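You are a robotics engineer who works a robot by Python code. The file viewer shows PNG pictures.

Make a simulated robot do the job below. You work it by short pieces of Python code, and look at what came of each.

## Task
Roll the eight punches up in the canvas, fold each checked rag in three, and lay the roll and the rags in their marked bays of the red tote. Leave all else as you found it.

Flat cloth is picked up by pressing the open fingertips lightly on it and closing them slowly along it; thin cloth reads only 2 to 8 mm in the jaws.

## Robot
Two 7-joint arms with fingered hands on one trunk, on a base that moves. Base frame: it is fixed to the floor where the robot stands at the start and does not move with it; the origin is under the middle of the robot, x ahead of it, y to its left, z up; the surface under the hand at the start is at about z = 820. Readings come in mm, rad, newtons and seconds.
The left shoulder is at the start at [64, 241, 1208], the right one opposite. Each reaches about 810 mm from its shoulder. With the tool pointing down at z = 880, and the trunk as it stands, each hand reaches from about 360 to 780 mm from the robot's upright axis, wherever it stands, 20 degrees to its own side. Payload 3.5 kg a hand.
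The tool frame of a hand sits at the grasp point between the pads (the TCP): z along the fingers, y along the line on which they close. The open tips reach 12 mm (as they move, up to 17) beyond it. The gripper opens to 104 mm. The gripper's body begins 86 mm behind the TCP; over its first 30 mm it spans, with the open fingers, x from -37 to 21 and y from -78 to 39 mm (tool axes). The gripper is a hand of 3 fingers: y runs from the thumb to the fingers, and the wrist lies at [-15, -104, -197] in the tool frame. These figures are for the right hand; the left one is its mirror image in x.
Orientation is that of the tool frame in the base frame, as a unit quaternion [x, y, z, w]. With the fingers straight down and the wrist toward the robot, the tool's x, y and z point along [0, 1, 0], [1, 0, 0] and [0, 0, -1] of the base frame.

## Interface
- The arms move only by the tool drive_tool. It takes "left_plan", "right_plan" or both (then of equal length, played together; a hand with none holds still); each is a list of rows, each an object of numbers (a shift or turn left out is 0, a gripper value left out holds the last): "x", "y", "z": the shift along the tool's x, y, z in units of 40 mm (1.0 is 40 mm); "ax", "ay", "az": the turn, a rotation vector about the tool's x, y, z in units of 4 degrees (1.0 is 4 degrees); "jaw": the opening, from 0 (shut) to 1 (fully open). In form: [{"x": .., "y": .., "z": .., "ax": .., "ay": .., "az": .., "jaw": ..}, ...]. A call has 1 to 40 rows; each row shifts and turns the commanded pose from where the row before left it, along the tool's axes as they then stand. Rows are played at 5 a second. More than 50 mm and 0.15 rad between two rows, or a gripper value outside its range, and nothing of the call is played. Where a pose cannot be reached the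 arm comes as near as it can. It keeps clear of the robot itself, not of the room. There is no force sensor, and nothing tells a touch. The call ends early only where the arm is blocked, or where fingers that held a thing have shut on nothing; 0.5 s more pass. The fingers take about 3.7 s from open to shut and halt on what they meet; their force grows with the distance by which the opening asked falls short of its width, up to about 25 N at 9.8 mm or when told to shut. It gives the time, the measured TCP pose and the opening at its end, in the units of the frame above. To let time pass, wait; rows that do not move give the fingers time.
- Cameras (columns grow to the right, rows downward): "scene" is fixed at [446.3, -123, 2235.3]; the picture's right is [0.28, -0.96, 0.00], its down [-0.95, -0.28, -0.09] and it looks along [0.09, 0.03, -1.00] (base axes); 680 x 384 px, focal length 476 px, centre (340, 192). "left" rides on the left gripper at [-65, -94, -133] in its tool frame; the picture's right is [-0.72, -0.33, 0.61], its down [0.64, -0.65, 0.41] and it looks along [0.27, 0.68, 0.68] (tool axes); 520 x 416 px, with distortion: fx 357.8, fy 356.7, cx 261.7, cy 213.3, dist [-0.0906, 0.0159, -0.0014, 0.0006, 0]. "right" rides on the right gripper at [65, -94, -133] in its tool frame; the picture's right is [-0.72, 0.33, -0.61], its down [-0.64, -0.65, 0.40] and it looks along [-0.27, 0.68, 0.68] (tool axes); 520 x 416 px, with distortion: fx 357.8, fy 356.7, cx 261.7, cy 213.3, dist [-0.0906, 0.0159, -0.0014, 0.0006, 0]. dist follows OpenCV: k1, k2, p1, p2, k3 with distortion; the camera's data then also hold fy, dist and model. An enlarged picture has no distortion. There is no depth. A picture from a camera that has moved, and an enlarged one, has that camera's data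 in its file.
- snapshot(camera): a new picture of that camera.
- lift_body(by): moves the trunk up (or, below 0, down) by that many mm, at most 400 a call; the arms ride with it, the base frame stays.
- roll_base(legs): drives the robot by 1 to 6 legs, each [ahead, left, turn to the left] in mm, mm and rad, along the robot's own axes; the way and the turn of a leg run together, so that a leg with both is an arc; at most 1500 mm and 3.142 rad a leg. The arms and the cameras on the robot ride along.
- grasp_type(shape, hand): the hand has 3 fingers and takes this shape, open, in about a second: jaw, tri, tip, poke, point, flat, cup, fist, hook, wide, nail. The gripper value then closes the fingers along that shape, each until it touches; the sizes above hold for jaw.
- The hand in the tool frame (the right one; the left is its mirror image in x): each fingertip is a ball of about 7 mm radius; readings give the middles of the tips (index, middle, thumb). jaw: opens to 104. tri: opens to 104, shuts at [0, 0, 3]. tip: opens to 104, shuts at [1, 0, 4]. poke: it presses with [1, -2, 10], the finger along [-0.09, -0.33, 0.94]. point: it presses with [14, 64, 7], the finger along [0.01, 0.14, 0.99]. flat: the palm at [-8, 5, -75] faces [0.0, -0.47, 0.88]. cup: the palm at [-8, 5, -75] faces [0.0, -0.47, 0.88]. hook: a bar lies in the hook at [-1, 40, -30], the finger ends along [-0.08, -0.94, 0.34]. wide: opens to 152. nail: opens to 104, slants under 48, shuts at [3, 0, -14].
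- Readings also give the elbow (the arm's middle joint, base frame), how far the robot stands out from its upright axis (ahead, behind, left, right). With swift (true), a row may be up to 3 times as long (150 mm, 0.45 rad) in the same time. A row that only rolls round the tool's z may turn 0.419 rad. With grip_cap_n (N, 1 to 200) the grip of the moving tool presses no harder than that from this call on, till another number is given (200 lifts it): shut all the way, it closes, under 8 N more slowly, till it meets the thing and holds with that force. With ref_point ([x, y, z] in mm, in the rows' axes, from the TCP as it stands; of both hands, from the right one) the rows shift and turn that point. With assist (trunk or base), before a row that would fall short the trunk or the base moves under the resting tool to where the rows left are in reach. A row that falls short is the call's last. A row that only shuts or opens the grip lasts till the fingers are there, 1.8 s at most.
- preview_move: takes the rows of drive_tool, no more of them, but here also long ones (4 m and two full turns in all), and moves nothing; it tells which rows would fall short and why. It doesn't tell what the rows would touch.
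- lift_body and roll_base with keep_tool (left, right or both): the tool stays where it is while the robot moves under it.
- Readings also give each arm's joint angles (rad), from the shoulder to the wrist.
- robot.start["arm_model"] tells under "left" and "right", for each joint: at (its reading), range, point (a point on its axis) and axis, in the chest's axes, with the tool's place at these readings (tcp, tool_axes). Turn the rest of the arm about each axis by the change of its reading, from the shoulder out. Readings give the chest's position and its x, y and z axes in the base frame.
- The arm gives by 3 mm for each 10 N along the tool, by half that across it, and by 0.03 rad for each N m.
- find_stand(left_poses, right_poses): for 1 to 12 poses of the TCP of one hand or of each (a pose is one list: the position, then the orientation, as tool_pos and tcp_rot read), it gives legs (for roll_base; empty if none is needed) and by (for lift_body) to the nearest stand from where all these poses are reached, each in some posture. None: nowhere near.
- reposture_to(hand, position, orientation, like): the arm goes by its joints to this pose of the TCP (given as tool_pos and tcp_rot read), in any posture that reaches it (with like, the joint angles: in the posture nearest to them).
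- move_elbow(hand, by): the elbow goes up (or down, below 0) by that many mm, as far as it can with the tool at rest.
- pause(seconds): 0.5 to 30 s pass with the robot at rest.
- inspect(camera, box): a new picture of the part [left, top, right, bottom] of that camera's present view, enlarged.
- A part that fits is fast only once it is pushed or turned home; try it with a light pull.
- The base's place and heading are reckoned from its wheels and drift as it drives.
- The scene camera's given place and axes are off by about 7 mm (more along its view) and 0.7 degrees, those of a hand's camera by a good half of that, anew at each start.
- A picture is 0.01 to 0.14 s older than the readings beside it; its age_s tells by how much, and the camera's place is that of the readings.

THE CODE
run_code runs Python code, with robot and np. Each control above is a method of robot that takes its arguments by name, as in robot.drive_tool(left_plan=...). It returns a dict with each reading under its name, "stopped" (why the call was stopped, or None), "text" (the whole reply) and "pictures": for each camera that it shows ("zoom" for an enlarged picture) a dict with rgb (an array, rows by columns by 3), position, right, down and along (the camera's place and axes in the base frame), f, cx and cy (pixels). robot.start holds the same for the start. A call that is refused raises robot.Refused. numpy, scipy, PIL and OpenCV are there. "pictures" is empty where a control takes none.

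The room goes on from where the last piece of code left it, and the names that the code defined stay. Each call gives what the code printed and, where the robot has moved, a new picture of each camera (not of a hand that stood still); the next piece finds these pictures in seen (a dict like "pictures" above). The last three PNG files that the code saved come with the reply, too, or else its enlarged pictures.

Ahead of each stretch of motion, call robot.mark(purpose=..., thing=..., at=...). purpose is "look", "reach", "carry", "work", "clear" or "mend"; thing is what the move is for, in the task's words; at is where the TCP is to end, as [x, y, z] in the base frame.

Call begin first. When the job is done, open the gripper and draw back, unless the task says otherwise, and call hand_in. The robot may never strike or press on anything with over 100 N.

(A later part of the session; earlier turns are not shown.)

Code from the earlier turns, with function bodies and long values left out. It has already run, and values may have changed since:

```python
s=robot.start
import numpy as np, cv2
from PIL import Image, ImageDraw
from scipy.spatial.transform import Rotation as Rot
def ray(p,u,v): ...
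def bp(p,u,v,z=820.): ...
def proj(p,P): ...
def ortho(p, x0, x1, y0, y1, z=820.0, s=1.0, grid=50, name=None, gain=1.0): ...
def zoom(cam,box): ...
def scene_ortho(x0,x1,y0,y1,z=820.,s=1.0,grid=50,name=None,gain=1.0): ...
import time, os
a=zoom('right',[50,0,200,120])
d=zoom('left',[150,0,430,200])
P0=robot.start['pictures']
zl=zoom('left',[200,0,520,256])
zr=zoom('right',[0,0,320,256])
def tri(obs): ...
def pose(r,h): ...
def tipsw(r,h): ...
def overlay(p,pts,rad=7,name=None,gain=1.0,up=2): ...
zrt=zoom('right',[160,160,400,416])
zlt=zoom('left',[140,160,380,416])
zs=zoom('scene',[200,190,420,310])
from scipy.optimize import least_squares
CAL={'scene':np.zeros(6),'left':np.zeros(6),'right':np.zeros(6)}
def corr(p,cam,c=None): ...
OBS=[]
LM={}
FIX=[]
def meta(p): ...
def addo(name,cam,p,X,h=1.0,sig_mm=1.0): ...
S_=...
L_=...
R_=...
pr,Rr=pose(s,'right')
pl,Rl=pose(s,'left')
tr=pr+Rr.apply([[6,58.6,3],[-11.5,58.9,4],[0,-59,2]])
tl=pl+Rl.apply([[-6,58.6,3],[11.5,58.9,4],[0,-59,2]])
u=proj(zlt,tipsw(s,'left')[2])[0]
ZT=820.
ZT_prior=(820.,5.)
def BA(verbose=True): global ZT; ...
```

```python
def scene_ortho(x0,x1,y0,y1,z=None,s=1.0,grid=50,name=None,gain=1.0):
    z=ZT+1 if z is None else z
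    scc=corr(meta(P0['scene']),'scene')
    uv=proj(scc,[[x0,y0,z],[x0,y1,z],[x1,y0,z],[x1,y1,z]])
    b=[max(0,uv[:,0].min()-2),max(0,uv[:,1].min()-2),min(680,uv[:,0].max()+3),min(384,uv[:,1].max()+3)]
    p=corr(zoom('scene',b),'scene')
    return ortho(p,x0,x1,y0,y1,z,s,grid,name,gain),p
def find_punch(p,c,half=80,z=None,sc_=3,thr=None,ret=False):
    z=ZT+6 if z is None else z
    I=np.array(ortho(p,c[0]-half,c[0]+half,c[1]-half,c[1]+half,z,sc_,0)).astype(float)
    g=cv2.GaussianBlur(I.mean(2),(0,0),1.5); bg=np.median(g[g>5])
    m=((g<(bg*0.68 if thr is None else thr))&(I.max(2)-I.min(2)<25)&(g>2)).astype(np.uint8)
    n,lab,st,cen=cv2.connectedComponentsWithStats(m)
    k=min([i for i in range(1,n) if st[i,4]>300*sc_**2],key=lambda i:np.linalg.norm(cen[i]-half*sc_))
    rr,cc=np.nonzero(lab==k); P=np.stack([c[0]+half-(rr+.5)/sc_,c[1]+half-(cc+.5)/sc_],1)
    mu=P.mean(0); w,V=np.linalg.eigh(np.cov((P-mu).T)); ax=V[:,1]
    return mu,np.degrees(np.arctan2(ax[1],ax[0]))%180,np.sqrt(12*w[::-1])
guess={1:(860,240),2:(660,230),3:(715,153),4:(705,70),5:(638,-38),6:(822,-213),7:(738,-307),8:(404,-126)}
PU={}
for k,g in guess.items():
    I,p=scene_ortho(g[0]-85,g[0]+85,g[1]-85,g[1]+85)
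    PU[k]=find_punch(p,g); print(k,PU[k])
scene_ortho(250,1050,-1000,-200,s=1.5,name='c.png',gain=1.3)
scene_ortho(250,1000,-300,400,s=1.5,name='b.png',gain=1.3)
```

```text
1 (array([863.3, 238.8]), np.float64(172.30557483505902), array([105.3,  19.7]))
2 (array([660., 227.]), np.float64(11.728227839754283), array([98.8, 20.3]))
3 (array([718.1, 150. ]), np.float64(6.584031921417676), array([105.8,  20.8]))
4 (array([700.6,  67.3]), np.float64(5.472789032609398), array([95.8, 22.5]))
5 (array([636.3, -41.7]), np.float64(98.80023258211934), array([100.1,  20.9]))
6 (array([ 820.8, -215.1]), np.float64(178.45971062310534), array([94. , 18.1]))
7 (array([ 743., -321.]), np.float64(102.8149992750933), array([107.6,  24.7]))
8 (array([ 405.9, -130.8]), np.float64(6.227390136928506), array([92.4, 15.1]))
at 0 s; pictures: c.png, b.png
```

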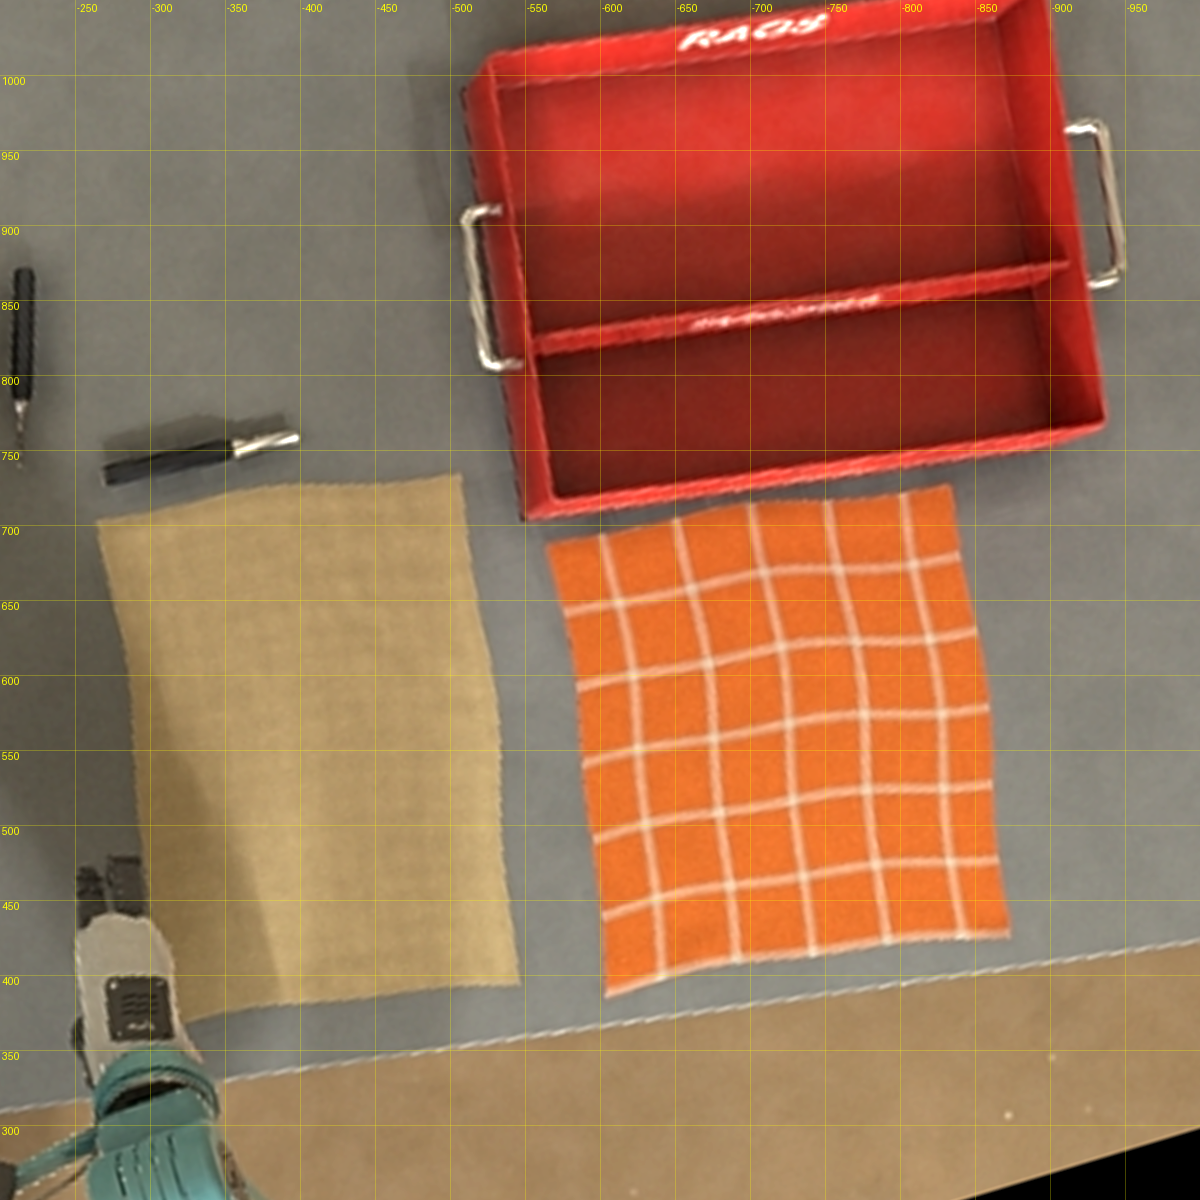

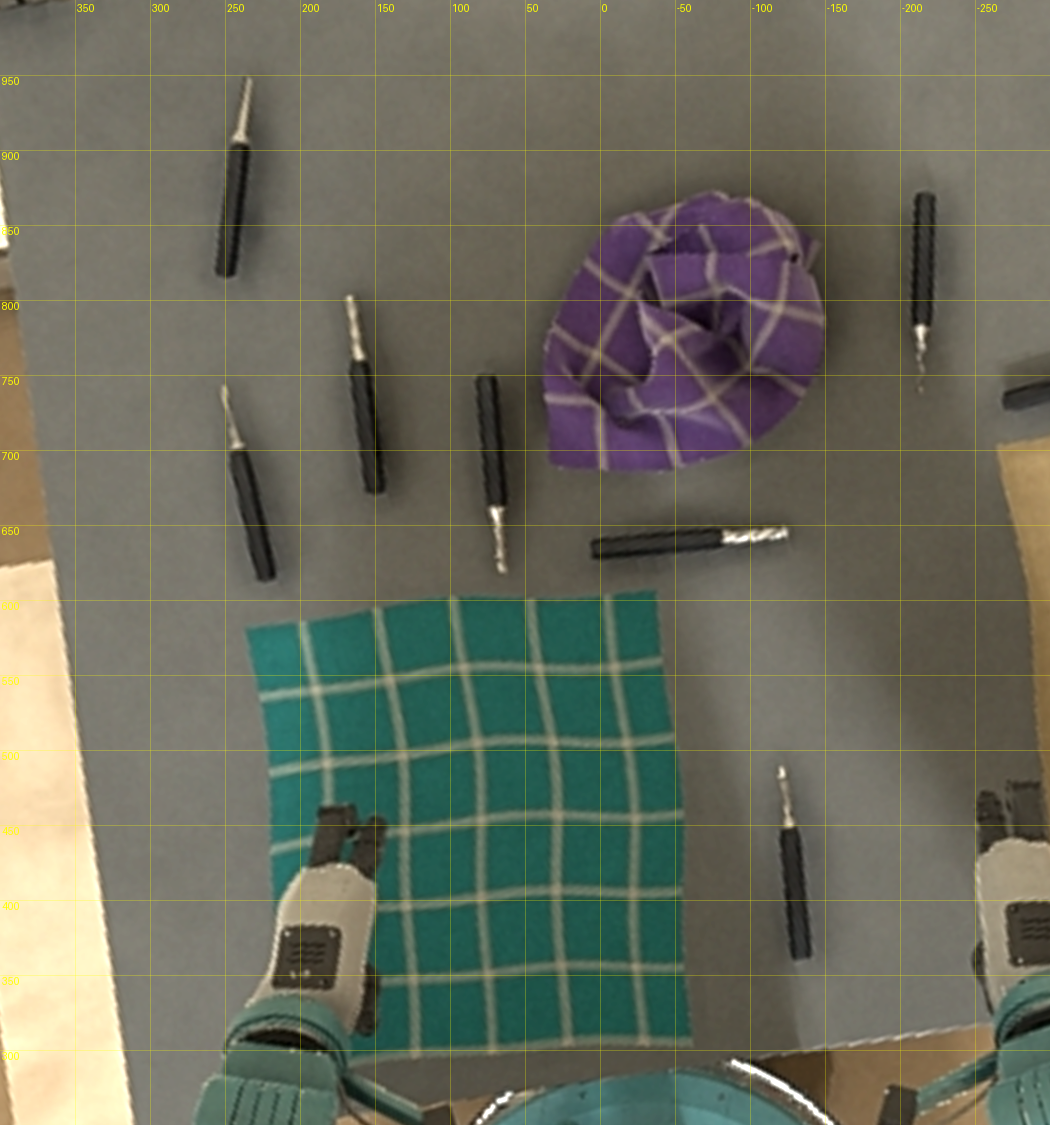

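```python
R0=Rot.from_matrix(np.array([[0,1,0],[1,0,0],[0,0,-1.]]).T)
def ori(yaw=0,pitch=0,roll=0):
    # yaw about base z (deg, + left). pitch>0: fingers point forward (wrist low, behind). roll>0: fingers point to the hand's left
    return Rot.from_euler('z',yaw,degrees=True)*Rot.from_euler('y',-pitch,degrees=True)*Rot.from_euler('x',roll,degrees=True)*R0
AM=s['arm_model']
def fk(h,q):
    m=AM[h]; R=np.eye(3); t=np.zeros(3); pts=[];axs=[]
    for i in range(7):
        a_=np.array(m['axis'][i]);a_/=np.linalg.norm(a_); p_=np.array(m['point'][i])
        pts.append(R@p_+t); axs.append(R@a_)
        Ri=Rot.from_rotvec(a_*(q[i]-m['at'][i])).as_matrix()
        t=R@(p_-Ri@p_)+t; R=R@Ri
    return R@np.array(m['tcp'])+t, R@np.array(m['tool_axes']).T, np.array(pts), np.array(axs)
def chest(base=(0,0,0),dz=0,cp=(41.4,0,1210.5),bow=0.124):
    Rb=Rot.from_euler('z',base[2],degrees=True)
    return Rb.apply(np.array(cp)+[0,0,dz])+[base[0],base[1],0], (Rb*Rot.from_euler('y',bow)).as_matrix()
def ik(h,P,R,ch,q0=None,it=60):
    c,Rc=ch; Pd=Rc.T@(np.array(P)-c); Rd=Rc.T@R.as_matrix()
    rg=np.array(AM[h]['range']); q=np.array(q0 if q0 is not None else [0.6,0.6,0,1.5,0,-0.8,0],float)
    for _ in range(it):
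        p,Rm,pts,axs=fk(h,q); e=np.concatenate([Pd-p,200*Rot.from_matrix(Rd@Rm.T).as_rotvec()])
        if np.linalg.norm(e)<0.3: break
        J=np.concatenate([np.cross(axs,p-pts).T,200*axs.T]); W=np.ones(7)
        for k in range(3):
            Jw=J*W; dq=W*(Jw.T@np.linalg.solve(Jw@Jw.T+150*np.eye(6),e))
            hit=((q<=rg[:,0]+1e-6)&(dq<0))|((q>=rg[:,1]-1e-6)&(dq>0))
            if not hit.any(): break
            W[hit]=0
        q=np.clip(q+dq*min(1,0.3/np.abs(dq).max()),rg[:,0],rg[:,1])
    return q,np.linalg.norm(e),c+Rc@pts[3]
def P7(P,R): return [float(x) for x in P]+[float(x) for x in R.as_quat()]
for nm,kw in [('P1 L',dict(left_poses=[P7([860,245,830],ori(-97))])),('P1 R',dict(right_poses=[P7([860,245,830],ori(83))])),
              ('P6 R',dict(right_poses=[P7([827,-215,830],ori(89))])),('P6 L',dict(left_poses=[P7([827,-215,830],ori(-91))])),
              ('P3 L',dict(left_poses=[P7([715,155,830],ori(-83))])),('P2 L',dict(left_poses=[P7([657,232,830],ori(-78))])),
              ('P7 R',dict(right_poses=[P7([741,-312,830],ori(11))])),('P8 R',dict(right_poses=[P7([404,-130,830],ori(95))])),
              ('far',dict(left_poses=[P7([1500,245,830],ori(0))])),('low',dict(left_poses=[P7([700,245,300],ori(0))])),('low',dict(left_poses=[P7([700,245,500],ori(0))]))]:
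    r=robot.find_stand(**kw); print(nm,r['text'])
```

```text
P1 L legs: [[525.0, 600.0, 0.0], [0.0, 0.0, -0.524]]
by: -100.0
P1 R legs: [[450.0, 600.0, 0.0]]
by: 0.0
P6 R legs: [[225.0, -225.0, 0.0], [0.0, 0.0, 0.524]]
by: 0.0
P6 L legs: [[150.0, -150.0, 0.0], [0.0, 0.0, -1.047]]
by: -100.0
P3 L legs: [[75.0, 0.0, 0.0], [0.0, 0.0, -0.524]]
by: -100.0
P2 L legs: [[75.0, 0.0, 0.0], [0.0, 0.0, -0.262]]
by: -100.0
P7 R legs: [[150.0, -75.0, 0.0]]
by: 0.0
P8 R legs: []
by: 0.0
far legs: [[750.0, 675.0, 0.0], [0.0, 0.0, -1.571]]
by: -200.0
low legs: [[0.0, 225.0, 0.0], [0.0, 0.0, -1.047]]
by: -300.0
low legs: []
by: -300.0
at 0 s; pictures: scene
```

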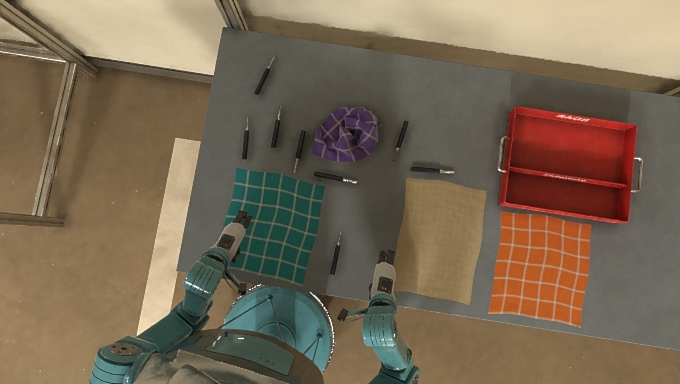

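```python
TA=np.radians(8.2); U=np.array([np.cos(TA),np.sin(TA)]); V=np.array([-np.sin(TA),np.cos(TA)]); E0=np.array([308,-200.])
def tuv(p): return np.array([(np.array(p[:2])-E0)@U,(np.array(p[:2])-E0)@V])
t0=time.time(); out=[]
for h in('left','right'):
  for v in(-700,-450,-200,0,200,350):
    for u_ in(480,540,600):
        for z in(830,):
            P=E0+U*u_+V*v
            r=robot.find_stand(**{h+'_poses':[P7([P[0],P[1],z],ori(8))]})
            if r.get('legs') is None: print(h,v,u_,None); continue
            L=r['legs']; xy=np.array([3.1,-0.7]); th=0
            for l in L: xy=xy+l[:2]; th+=l[2]
            print(h,v,u_,z,'stand',xy,round(np.degrees(th)),'by',r['by'],'uv',tuv(xy))
print(time.time()-t0)
```

```text
left -700 480 830 stand [ 303.1 -825.7] -15 by 0.0 uv [ -94.1 -618.6]
left -700 540 830 stand [ 303.1 -900.7] -15 by 0.0 uv [-104.8 -692.8]
left -700 600 830 stand [ 303.1 -900.7] -30 by 0.0 uv [-104.8 -692.8]
left -450 480 830 stand [ 303.1 -675.7] 0 by 0.0 uv [ -72.7 -470.1]
left -450 540 830 stand [ 228.1 -600.7] -30 by 0.0 uv [-136.2 -385.2]
left -450 600 830 stand [ 228.1 -450.7] -60 by 0.0 uv [-114.8 -236.7]
left -200 480 830 stand [ 228.1 -300.7] -15 by 0.0 uv [-93.4 -88.3]
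left -200 540 830 stand [ 228.1 -300.7] -30 by 0.0 uv [-93.4 -88.3]
left -200 600 830 stand [ 153.1 -150.7] -60 by -100.0 uv [-146.3   70.9]
left 0 480 830 stand [ 228.1 -225.7] 0 by 0.0 uv [-82.7 -14. ]
left 0 540 830 stand [ 228.1 -225.7] -15 by 0.0 uv [-82.7 -14. ]
left 0 600 830 stand [ 153.1 -225.7] -30 by -100.0 uv [-157.    -3.3]
left 200 480 830 stand [78.1 -0.7] -15 by -100.0 uv [-199.1  230.1]
left 200 540 830 stand [ 228.1 -150.7] 0 by 0.0 uv [-72.1  60.2]
left 200 600 830 stand [ 228.1 -225.7] -15 by 0.0 uv [-82.7 -14. ]
left 350 480 830 stand [78.1 -0.7] 0 by -100.0 uv [-199.1  230.1]
left 350 540 830 stand [78.1 -0.7] -15 by -100.0 uv [-199.1  230.1]
left 350 600 830 stand [153.1  -0.7] -30 by 0.0 uv [-124.9  219.4]
right -700 480 830 stand [ 303.1 -675.7] 0 by 0.0 uv [ -72.7 -470.1]
right -700 540 830 stand [ 303.1 -675.7] 15 by 0.0 uv [ -72.7 -470.1]
right -700 600 830 stand [ 303.1 -750.7] 30 by 0.0 uv [ -83.4 -544.4]
right -450 480 830 stand [ 228.1 -225.7] 15 by 0.0 uv [-82.7 -14. ]
right -450 540 830 stand [ 228.1 -300.7] 30 by 0.0 uv [-93.4 -88.3]
right -450 600 830 stand [ 228.1 -375.7] 60 by 0.0 uv [-104.1 -162.5]
right -200 480 830 stand [ 228.1 -150.7] 0 by 0.0 uv [-72.1  60.2]
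right -200 540 830 stand [ 228.1 -150.7] 15 by 0.0 uv [-72.1  60.2]
right -200 600 830 stand [ 228.1 -225.7] 30 by 0.0 uv [-82.7 -14. ]
right 0 480 830 stand [78.1 -0.7] 15 by -100.0 uv [-199.1  230.1]
right 0 540 830 stand [78.1 -0.7] 30 by -100.0 uv [-199.1  230.1]
right 0 600 830 stand [153.1  -0.7] 60 by 0.0 uv [-124.9  219.4]
right 200 480 830 stand [78.1 74.3] 15 by -100.0 uv [-188.4  304.3]
right 200 540 830 stand [78.1 74.3] 30 by -100.0 uv [-188.4  304.3]
right 200 600 830 stand [78.1 -0.7] 60 by -100.0 uv [-199.1  230.1]
right 350 480 830 stand [78.1 74.3] 30 by -100.0 uv [-188.4  304.3]
right 350 540 830 stand [ 3.1 -0.7] 60 by -200.0 uv [-273.4  240.7]
right 350 600 830 stand [78.1 74.3] 60 by -100.0 uv [-188.4  304.3]
7.473614692687988
at 0 s; pictures: scene
```

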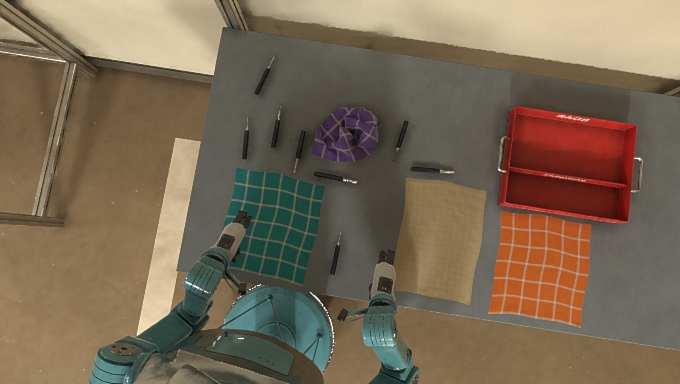

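```python
PU={1:(860,245,-6.6),2:(657,232,12.6),3:(715,155,7.6),4:(706,72.5,184.7),5:(638,-38,-85),6:(827,-215,179),7:(741,-312,-78.4),8:(404,-130,5.5)} # handle centre, tip direction
tg={'P1':((855,245.5,831),-94),'P2':((657,232,831),-77.4),'P3':((715,155,831),-82.4),'P4':((706,72.5,831),-85.3),'P6':((827,-215,831),-91),'P7':((741,-312,831),11.6),'H':((490,-412,845),6.5)}
def best_ik(h,P,R,ch):
    best=None; rg=np.array(AM[h]['range'])
    for q0 in([0.6,0.6,0,1.5,0,-0.8,0],[1,1.0,-0.5,1.2,0,-1,0],[1.2,0.3,0.5,1.2,0,-1,0],[0.8,1.2,0.8,1.2,0,-1,0]):
        q,e,el=ik(h,P,R,ch,q0)
        m=np.min(np.minimum(q-rg[:,0],rg[:,1]-q))
        if best is None or (e>1,-m)<(best[1]>1,-best[3]): best=(q,e,el,m)
    return best
for base in[(165,-30,-45),(175,-50,-40),(170,-10,-40)]:
    print(base,tuv(base))
    for n,(P,y) in tg.items():
        q,e,el,m=best_ik('left',P,ori(y),chest(base)); print('  ',n,np.round(q,2).tolist(),round(e,1),el,round(m,2))
print(robot.find_stand(left_poses=[P7(P,ori(y)) for P,y in tg.values()])['text'])
print(robot.find_stand(left_poses=[P7(P,ori(y)) for n,(P,y) in tg.items() if n!='P1'])['text'])
print(robot.find_stand(left_poses=[P7(P,ori(y)) for n,(P,y) in tg.items() if n in('P2','P3','P4','H')])['text'])
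```

```text
(165, -30, -45) [-117.3  188.7]
   P1 [0.71, 1.08, 0.58, 0.2, 0.88, -1.67, -2.1] 2.8 [ 635.8  226.7 1115.3] 0.16
   P2 [0.55, 1.98, -1.75, 1.81, 0.5, 0.58, 0.5] 0.0 [ 552.1  330.7 1290.8] 0.59
   P3 [-0.32, 1.99, -0.91, 1.75, 0.8, 0.62, 0.44] 0.0 [ 621.6  256.8 1291.7] 0.58
   P4 [-0.53, 2.06, -0.59, 1.88, 0.99, 0.46, 0.34] 0.0 [ 640.5  221.  1295.3] 0.5
   P6 [0.93, 0.64, -0.6, 0.97, 1.34, -1.11, -0.9] 0.0 [ 637.    76.2 1051.6] 0.89
   P7 [0.84, 0.01, -0.45, 1.14, -0.33, -1.64, 1.31] 0.2 [525.4 -62.6 996.5] 0.37
   H [0.81, -0.4, -0.82, 1.04, -0.4, -1.88, 1.64] 0.0 [ 413.2 -131.9 1012.4] 0.0
(175, -50, -40) [-110.2  167.4]
   P1 [0.83, 1.04, 0.41, 0.2, 0.92, -1.67, -2.1] 4.4 [ 633.9  225.3 1115.7] 0.16
   P2 [0.22, 1.95, -1.46, 1.8, 0.59, 0.61, 0.44] 0.0 [ 559.4  320.9 1292.9] 0.62
   P3 [-0.56, 2.07, -0.71, 1.74, 0.88, 0.66, 0.39] 0.1 [ 626.9  242.7 1293. ] 0.5
   P4 [-0.57, 1.04, 0.46, 1.88, 1.61, -0.98, -0.94] 0.3 [ 494.4  344.7 1083.7] 0.58
   P6 [0.96, 0.57, -0.63, 0.96, 1.31, -1.13, -0.91] 0.0 [ 633.9   73.  1049.7] 0.88
   P7 [0.83, -0.04, -0.51, 1.14, -0.34, -1.63, 1.3] 0.0 [523.5 -63.8 995.9] 0.36
   H [0.85, -0.4, -1.0, 1.05, -0.23, -1.91, 1.72] 0.0 [ 431.2 -133.9 1017.1] 0.0
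(170, -10, -40) [-109.5  207.7]
   P1 [0.65, 1.11, -0.27, 0.47, 1.75, -1.54, -1.89] 0.3 [ 615.7  278.1 1100.3] 0.44
   P2 [0.16, 1.95, -1.31, 1.89, 0.63, 0.5, 0.45] 0.0 [ 561.8  354.5 1293.6] 0.62
   P3 [-0.64, 1.0, 0.58, 1.79, 1.67, -1.03, -1.05] 0.0 [ 474.9  391.1 1083.9] 0.51
   P4 [-0.39, 1.09, 0.27, 1.89, 1.54, -0.94, -0.81] 0.0 [ 514.3  368.9 1079.1] 0.63
   P6 [1.07, 0.43, -0.63, 0.74, 1.26, -1.11, -0.97] 0.2 [ 627.8   64.  1062.9] 0.7
   P7 [0.98, -0.15, -0.5, 0.83, -0.35, -1.52, 1.36] 0.1 [ 518.   -64.  1032.7] 0.25
   H [1.26, -0.4, -1.57, 0.82, 0.59, -1.7, 2.06] 9.3 [ 464.1 -131.1 1096.3] 0.0
legs: None
by: None
legs: [[75.0, 0.0, 0.0], [0.0, 0.0, -1.047]]
by: -100.0
legs: [[75.0, 0.0, 0.0], [0.0, 0.0, -1.047]]
by: -100.0
at 0 s; pictures: scene
```

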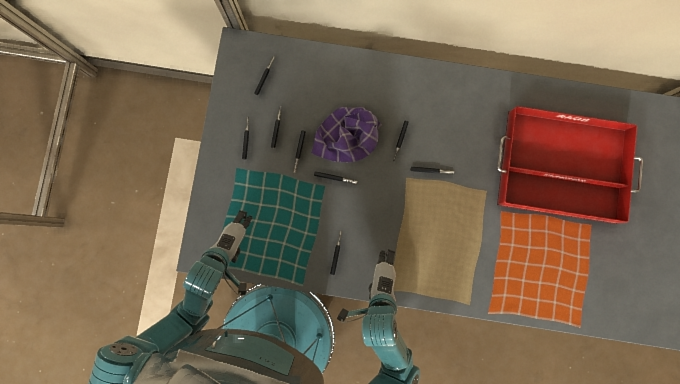

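```python
def toypr(R):
    y,p,r=(R*R0.inv()).as_euler('ZYX',degrees=True); return np.array([y,-p,r])
ST={'r':s}
CMD={h:np.concatenate([pose(s,h)[0],toypr(pose(s,h)[1])]) for h in('left','right')}
def sync(h,r=None):
    r=r or ST['r']; p,R=pose(r,h); v=np.concatenate([p,toypr(R)]); v[3]+=360*np.round((CMD[h][3]-v[3])/360); CMD[h]=v
def dense(W,blend):
    W=[np.array(w,float) for w in W]; nh=len(W[0])//6
    def L(d):
        return max(max(np.linalg.norm(d[6*i:6*i+3]),np.linalg.norm(d[6*i+3:6*i+6])*5.0) for i in range(nh))
    pts=[W[0]]
    for i in range(1,len(W)-1):
        l0,l1=L(W[i]-W[i-1]),L(W[i+1]-W[i]); b=blend[i-1] if hasattr(blend,'__len__') else blend
        if l0<1e-6 or l1<1e-6: continue
        A=W[i]+(W[i-1]-W[i])*min(b/l0,.5); B=W[i]+(W[i+1]-W[i])*min(b/l1,.5)
        for t in np.linspace(0,1,13): pts.append((1-t)**2*A+2*t*(1-t)*W[i]+t*t*B)
    pts.append(W[-1]); pts=np.array(pts)
    sl=np.concatenate([[0],np.cumsum([L(d) for d in np.diff(pts,axis=0)])])
    return pts,sl
def sample(W,v=36,blend=40,v0=None,v1=None,acc=12):
    pts,sl=dense(W,blend); T=sl[-1]
    if T<1e-6: return pts[-1:]
    v0=min(v,8) if v0 is None else v0; v1=min(v,5) if v1 is None else v1
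    ss=np.linspace(0,T,400); vv=np.minimum(v,np.minimum(np.sqrt(v0**2+2*acc*ss),np.sqrt(v1**2+2*acc*0.6*(T-ss))))
    tt=np.concatenate([[0],np.cumsum(np.diff(ss)/(0.5*(vv[1:]+vv[:-1])))]); n=max(1,int(np.ceil(tt[-1])))
    sq=np.interp(np.linspace(0,tt[-1],n+1)[1:],tt,ss)
    return np.stack([np.interp(sq,sl,pts[:,k]) for k in range(pts.shape[1])],1)
def mkrows(start,seq):
    rows=[]; p=start[:3]; R=ori(*start[3:])
    for q in seq:
        R2=ori(*q[3:]); d=R.inv().apply(q[:3]-p)/40; w=np.degrees((R.inv()*R2).as_rotvec())/4
        rows.append(dict(x=float(d[0]),y=float(d[1]),z=float(d[2]),ax=float(w[0]),ay=float(w[1]),az=float(w[2]))); p=q[:3]; R=R2
    return rows
def full(w,prev):
    w=list(w); return np.array(w+list(prev[len(w):]),float)
def plan(left=None,right=None,**kw):
    hs=[h for h,w in(('left',left),('right',right)) if w is not None]; Ws={}
    for h,w in(('left',left),('right',right)):
        if w is None: continue
        Ws[h]=[CMD[h]]
        for x in w: Ws[h].append(full(x,Ws[h][-1]))
    seq=sample([np.concatenate([Ws[h][i] for h in hs]) for i in range(len(Ws[hs[0]]))],**kw)
    return {h:seq[:,6*i:6*i+6] for i,h in enumerate(hs)}
def show(r,hs=('left','right')):
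    for h in hs:
        p,R=pose(r,h); print(h[0].upper(),'t',r['time_s'],'pos',p,'ypr',toypr(R),'err',p-CMD[h][:3],'w',r[h+'_gripper_width'],'el',r[h+'_elbow'],'q',np.round(r[h+'_joint angles'],2).tolist())
    if r['stopped']: print('STOPPED:',r['stopped'],'|',r['text'][:400])
def play(seqs,jaws=None,preview=False,quiet=False,**kw):
    # jaws: {hand: {row index: opening mm}}
    n=len(next(iter(seqs.values()))); rows={h:mkrows(CMD[h],q) for h,q in seqs.items()}
    for h,J in (jaws or {}).items():
        for i,w in J.items(): rows[h][i]['jaw']=float(np.clip(w/104.,0,1))
    if preview:
        assert n<=40,n
        r=robot.preview_move(**{h+'_plan':rows[h] for h in rows}); print(n,'rows;',r['text']); return r
    nch=int(np.ceil(n/40)); cuts=[int(round(n*k/nch)) for k in range(nch+1)]
    for a_,b_ in zip(cuts[:-1],cuts[1:]):
        r=robot.drive_tool(**{h+'_plan':rows[h][a_:b_] for h in rows},**kw); ST['r']=r
        for h in rows: CMD[h]=seqs[h][b_-1].copy()
        if r['stopped']:
            show(r,list(rows))
            for h in rows: sync(h)
            raise RuntimeError('stopped: '+str(r['stopped']))
    if not quiet: show(r,list(rows))
    return r
def go(left=None,right=None,jl=None,jr=None,preview=False,cap=None,quiet=False,**kw):
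    seqs=plan(left,right,**kw); jaws={}
    for h,j in(('left',jl),('right',jr)):
        if j is not None: jaws[h]=j if isinstance(j,dict) else {0:j}
    return play(seqs,jaws,preview,quiet,**({} if cap is None else dict(grip_cap_n=cap)))
def grip(left=None,right=None,n=1,cap=None,quiet=False):
    hs={h:w for h,w in(('left',left),('right',right)) if w is not None}
    return play({h:np.tile(CMD[h],(n,1)) for h in hs},{h:{0:w} for h,w in hs.items()},quiet=quiet,**({} if cap is None else dict(grip_cap_n=cap)))
def mark(purpose,thing,at): robot.mark(purpose=purpose,thing=thing,at=[float(x) for x in at[:3]])
r=go(right=[(404,-150,930,75,0,0),(404,-130,875,95.5,0,0)],jr=40,preview=True)
```

```text
17 rows; every row is in reach
right fingertips at the last pose, as now bent (base frame): [[392.0, -73.0, 872.0], [409.0, -70.0, 871.0], [410.0, -189.0, 873.0]]
at 0 s; pictures: scene
```

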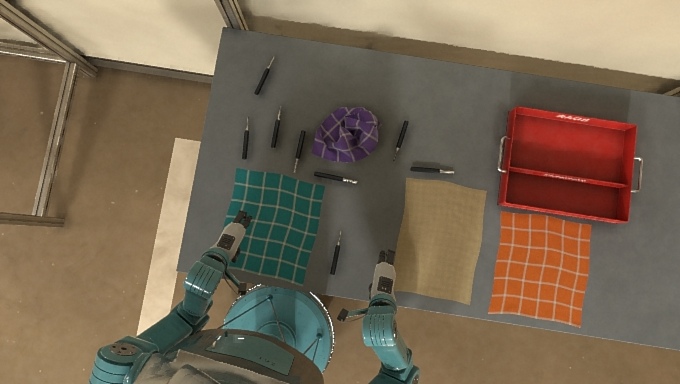

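```python
mark('reach','punch',(404,-130,831))
r=go(right=[(404,-150,930,75,0,0),(404,-130,870,95.5,0,0)],jr=40)
print(r['right_fingertips'], r['chest position'])
def handpic(h):
    return corr(robot.snapshot(camera=h)['pictures'][h],h)
p=handpic('right'); H1=p
ortho(p,330,530,-230,-30,z=ZT+6,s=4,grid=10,name='a.png',gain=1.5)
```

```text
R t 3.8 pos [ 404.5 -130.1  870.3] ypr [95.4 -0.   0. ] err [ 0.5 -0.1  0.3] w 39.2 el [211.0, -388.0, 987.0] q [0.62, 0.56, -0.57, 1.87, 1.29, -1.54, -0.88]
[[6.1, 26.9, 4.6], [-11.1, 26.5, 3.5], [0.1, -27.0, 3.4]] [44.7, 0.1, 1210.4]
at 4 s; pictures: scene, right, a.png
```

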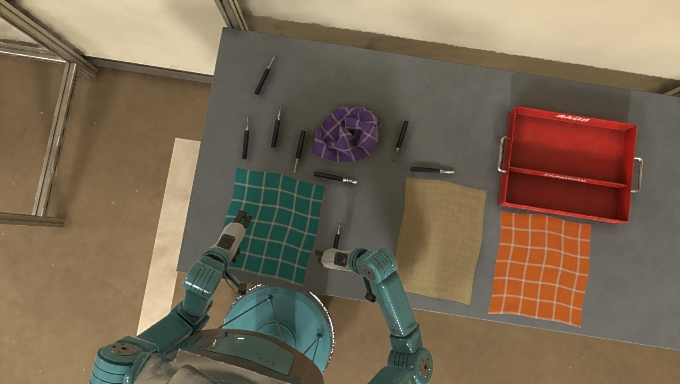

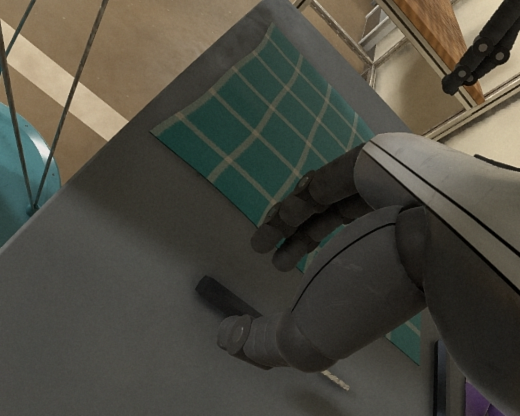

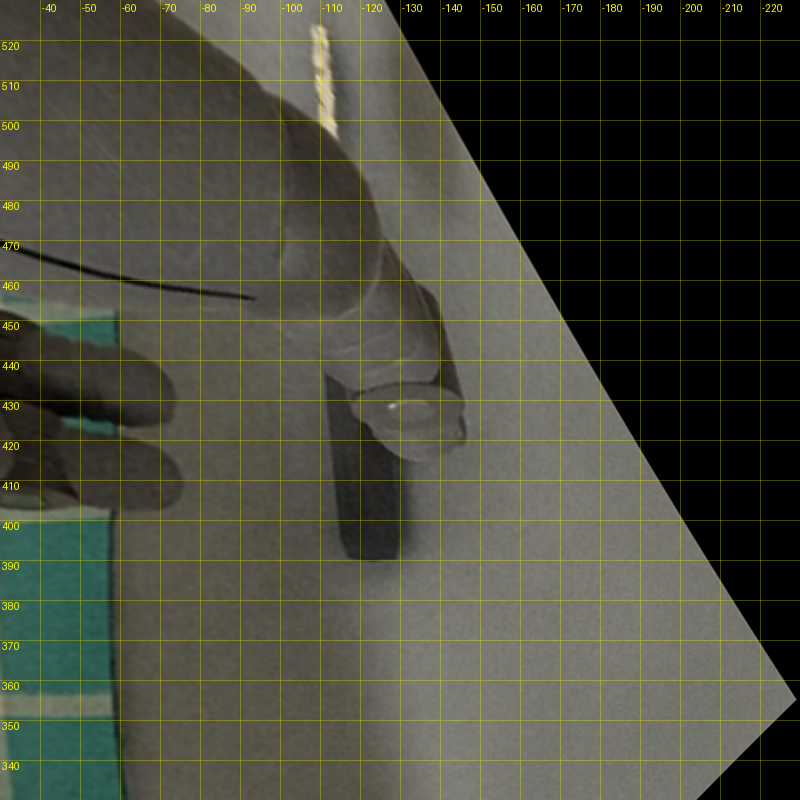

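```python
scene_ortho(250,1000,-300,400,s=1.5,name='b.png',gain=1.3)
scene_ortho(250,1050,-1000,-200,s=1.5,name='c.png',gain=1.3)
now=robot.snapshot(camera='scene')['pictures']['scene']
dd=np.abs(now['rgb'].astype(int)-P0['scene']['rgb'].astype(int)).max(2)
Image.fromarray(np.clip(dd*3,0,255).astype(np.uint8)).resize((1360,768)).save('a.png')
```

```text
at 4 s; pictures: b.png, c.png, a.png
```

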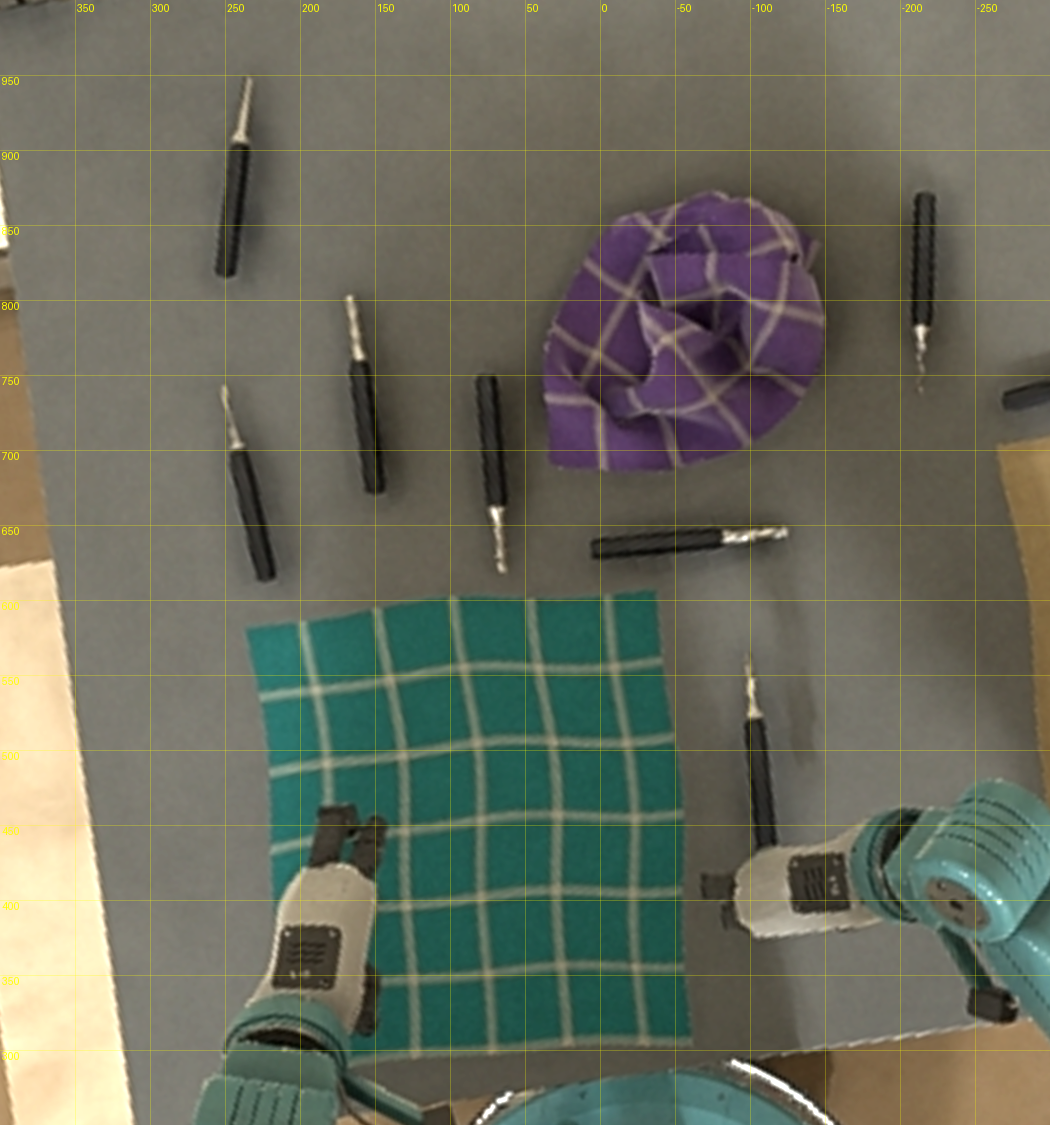

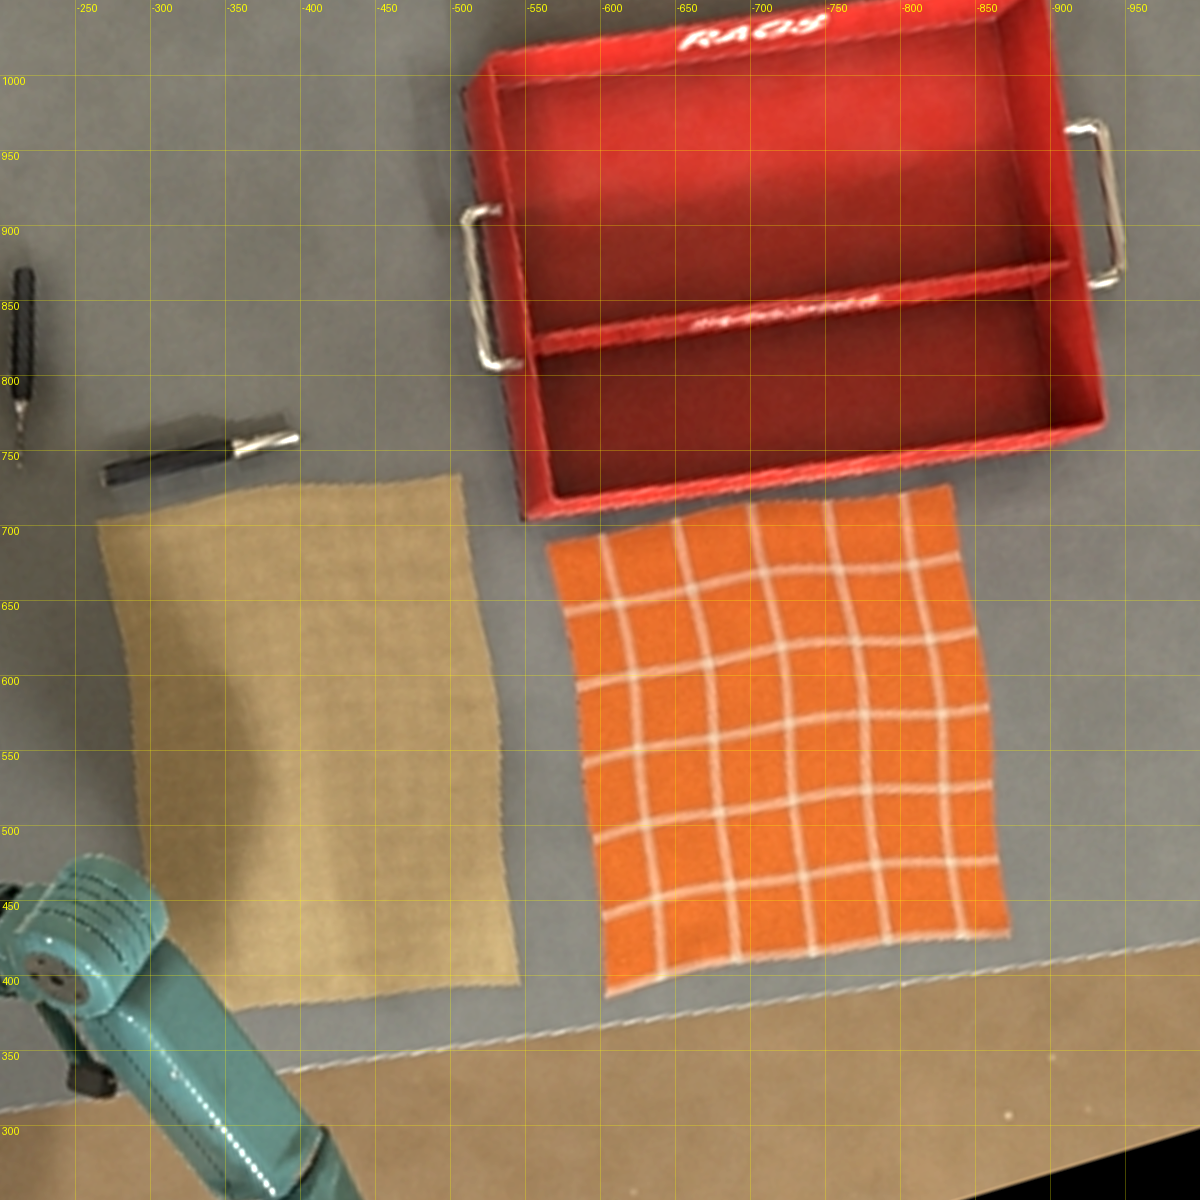

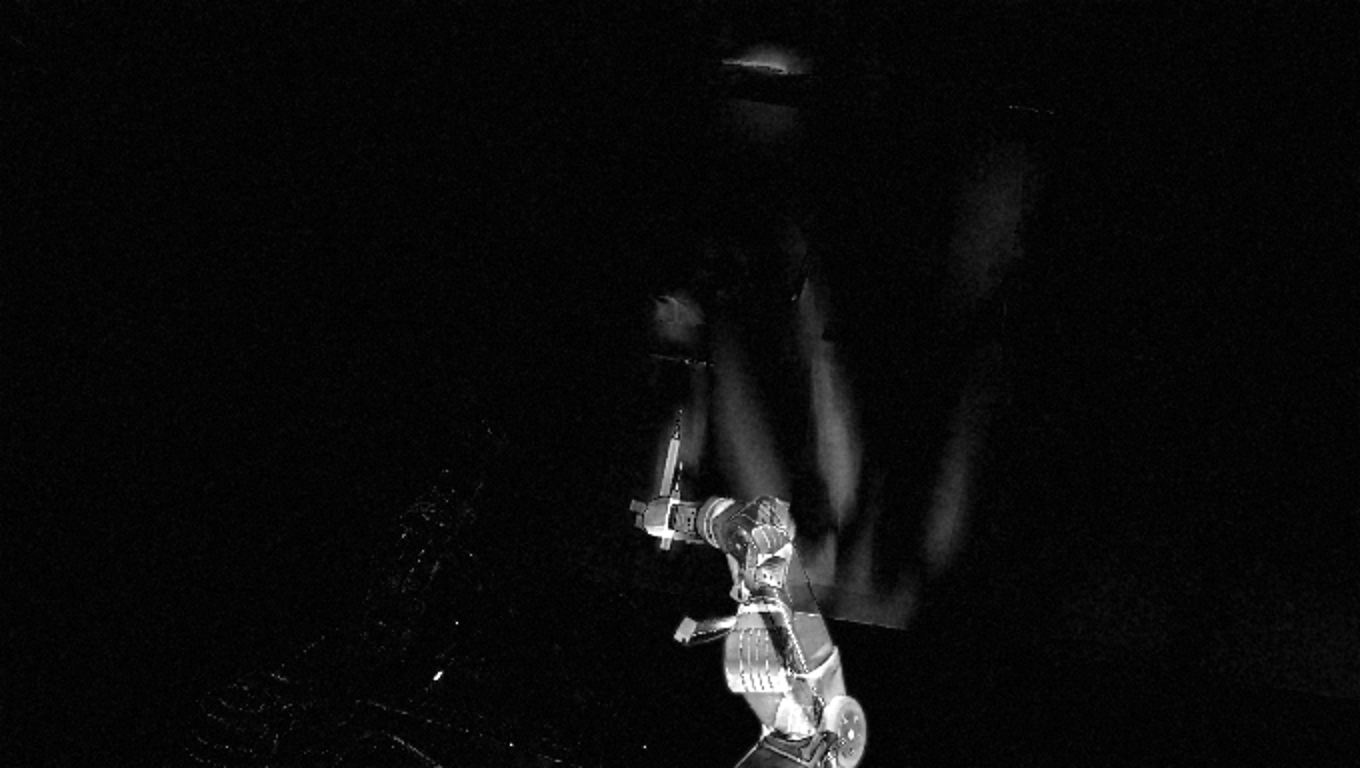

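```python
r1=robot.snapshot(camera='right'); print(r1.get('time_s'))
I,p=scene_ortho(380,600,-220,0,z=ZT+6,s=4,grid=10,name='b.png',gain=1.3)
time.sleep(2)
p=handpic('right'); H1=p
ortho(p,380,600,-220,0,z=ZT+6,s=4,grid=10,name='a.png',gain=1.5)
I,p=scene_ortho(380,600,-220,0,z=ZT+6,s=4,grid=10,name='c.png',gain=1.3)
```

```text
None
at 4 s; pictures: b.png, a.png, c.png
```

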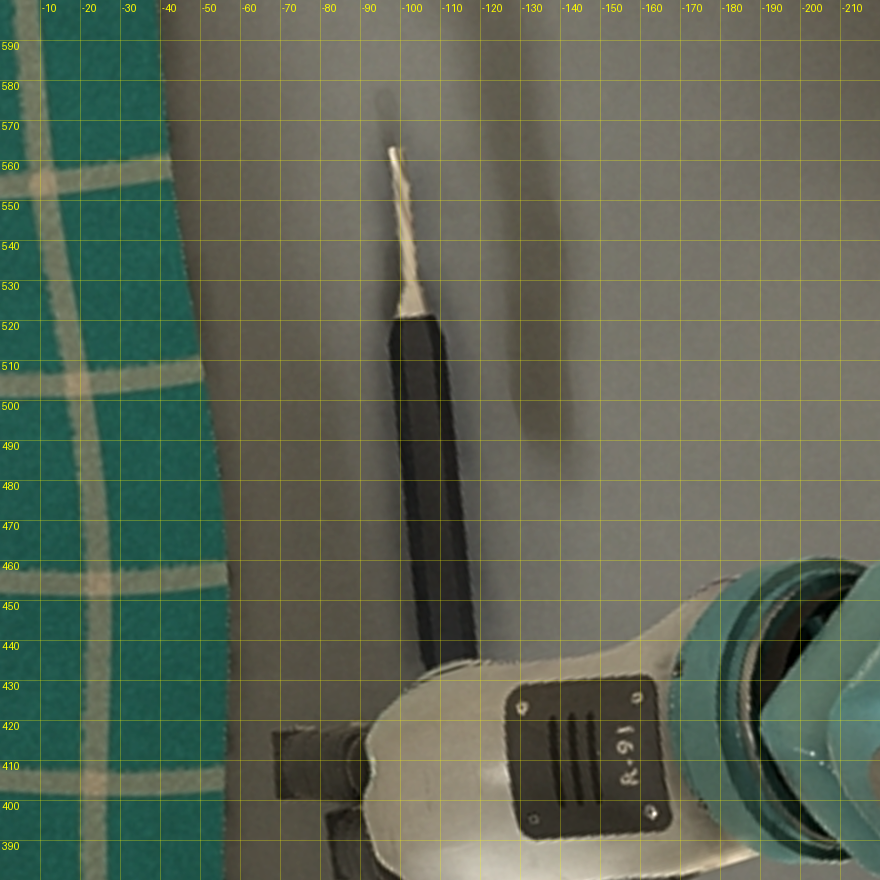

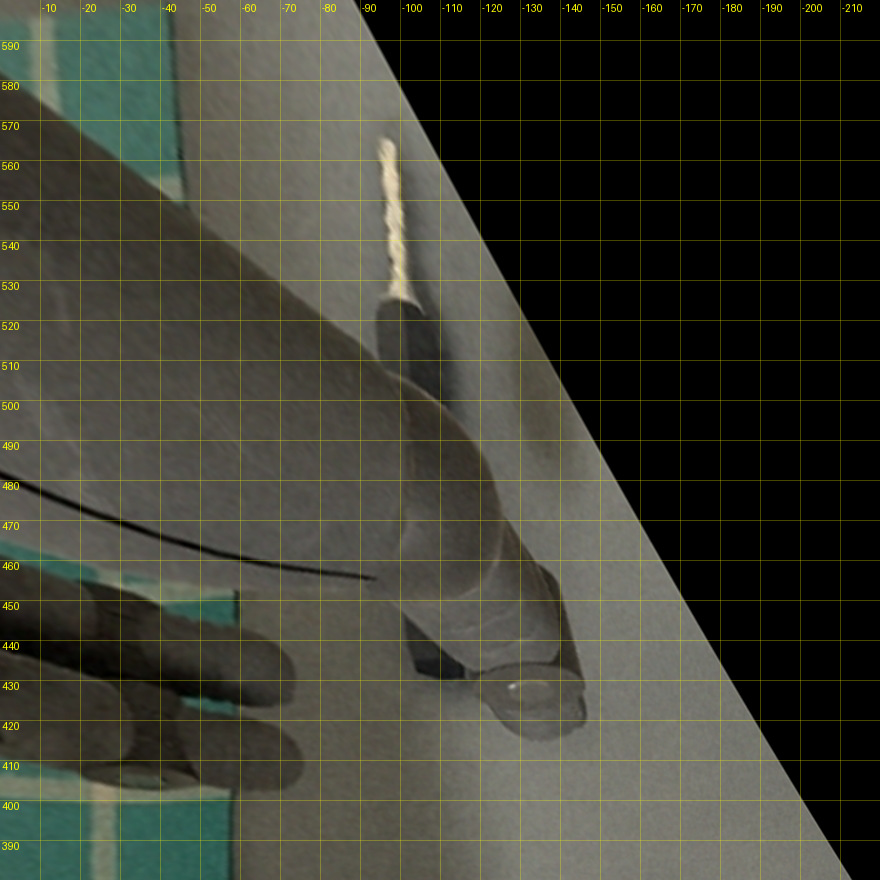

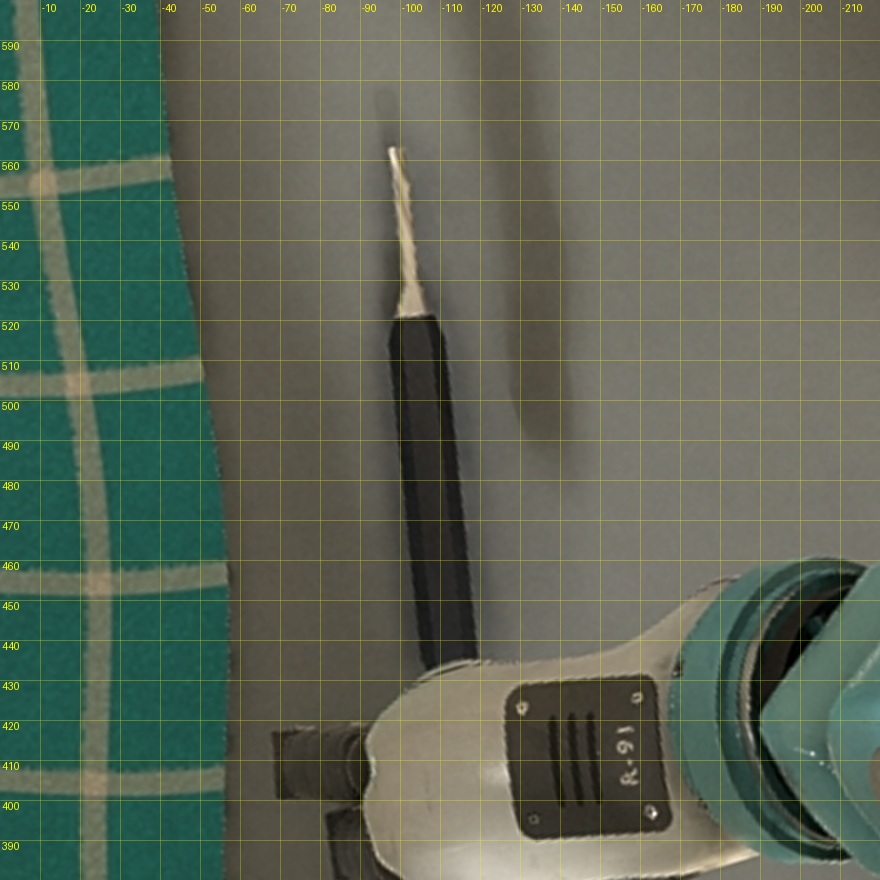

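```python
def match(pa,pb,X,half=14,srch=8,sc_=4,z=None):
    z=ZT+1.5 if z is None else z
    A=np.array(ortho(pa,X[0]-half,X[0]+half,X[1]-half,X[1]+half,z,sc_,0).convert('L')).astype(np.float32)
    B=np.array(ortho(pb,X[0]-half-srch,X[0]+half+srch,X[1]-half-srch,X[1]+half+srch,z,sc_,0).convert('L')).astype(np.float32)
    if (B==0).mean()>0.05: return None,0
    M=cv2.matchTemplate(cv2.GaussianBlur(B,(0,0),3),cv2.GaussianBlur(A,(0,0),3),cv2.TM_CCOEFF_NORMED); _,mx,_,loc=cv2.minMaxLoc(M)
    return np.array([X[0]-(loc[1]/sc_-srch),X[1]-(loc[0]/sc_-srch),z]),mx
I,psc=scene_ortho(270,620,-80,260)
zr1=corr(zoom('right',[130,20,380,240]),'right')
def rawmeta(p,cam):  # undo corr
    c=CAL[cam]; M2=np.stack([p['right'],p['down'],p['along']],1); M=M2@Rot.from_rotvec(np.radians(c[3:])).as_matrix().T
    q=meta(p); q['position']=p['position']-M@c[:3]; q['right'],q['down'],q['along']=M.T; return q
def addc(name,cam,p,X,h=1.5,sig_mm=0.6):
    uv=proj(p,X)[0]; dist=np.linalg.norm(np.array(X)-p['position'])
    OBS.append((name,cam,rawmeta(p,cam),uv[0],uv[1],sig_mm*p['f']/dist)); LM.setdefault(name,dict(h=h,X0=np.array(X,float)))
for n,X in {'n1':(354,-25),'n2':(355,26),'n3':(352,77),'n4':(349,127),'n5':(404,-23),'n6':(406,30),'n7':(304,-55),'n8':(303,22),'n9':(301,72),'n10':(402,80)}.items():
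    Y,mx=match(psc,zr1,X); print(n,None if Y is None else Y[:2]-X,round(mx,2))
    if mx>0.85: addc(n,'scene',psc,[X[0],X[1],ZT+1.5]); addc(n,'right',zr1,Y)
addc('t8b','scene',p,[563,-98,ZT+6],h=6,sig_mm=1); addc('t8b','right',H1,[564.5,-96.5,ZT+6],h=6,sig_mm=1)
BA()
ztip=corr(zoom('right',[190,200,340,360]),'right')
overlay(ztip,tipsw(ST['r'],'right'),name='a.png',gain=2.5)
```

```text
n1 [-0.5  2.2] 0.99
n2 [-0.2  2.2] 0.99
n3 [0.  2.2] 0.99
n4 [0.  2.2] 0.99
n5 [-1.8  2. ] 0.57
n6 [-0.5  2. ] 0.75
n7 [-0.5  3.8] 0.81
n8 [0.  3.5] 0.97
n9 [0.  3.8] 0.95
n10 [0.  1.8] 0.99
{'scene': [2.24, -3.24, -2.69, 0.79, 0.23, -0.39], 'left': [-0.89, 0.56, 0.16, -0.05, 0.11, 0.24], 'right': [-0.01, -1.01, -5.53, 0.27, -0.52, 0.81]} ZT 820.3 +- 1.1 rms 0.52
at 4 s; pictures: a.png
```

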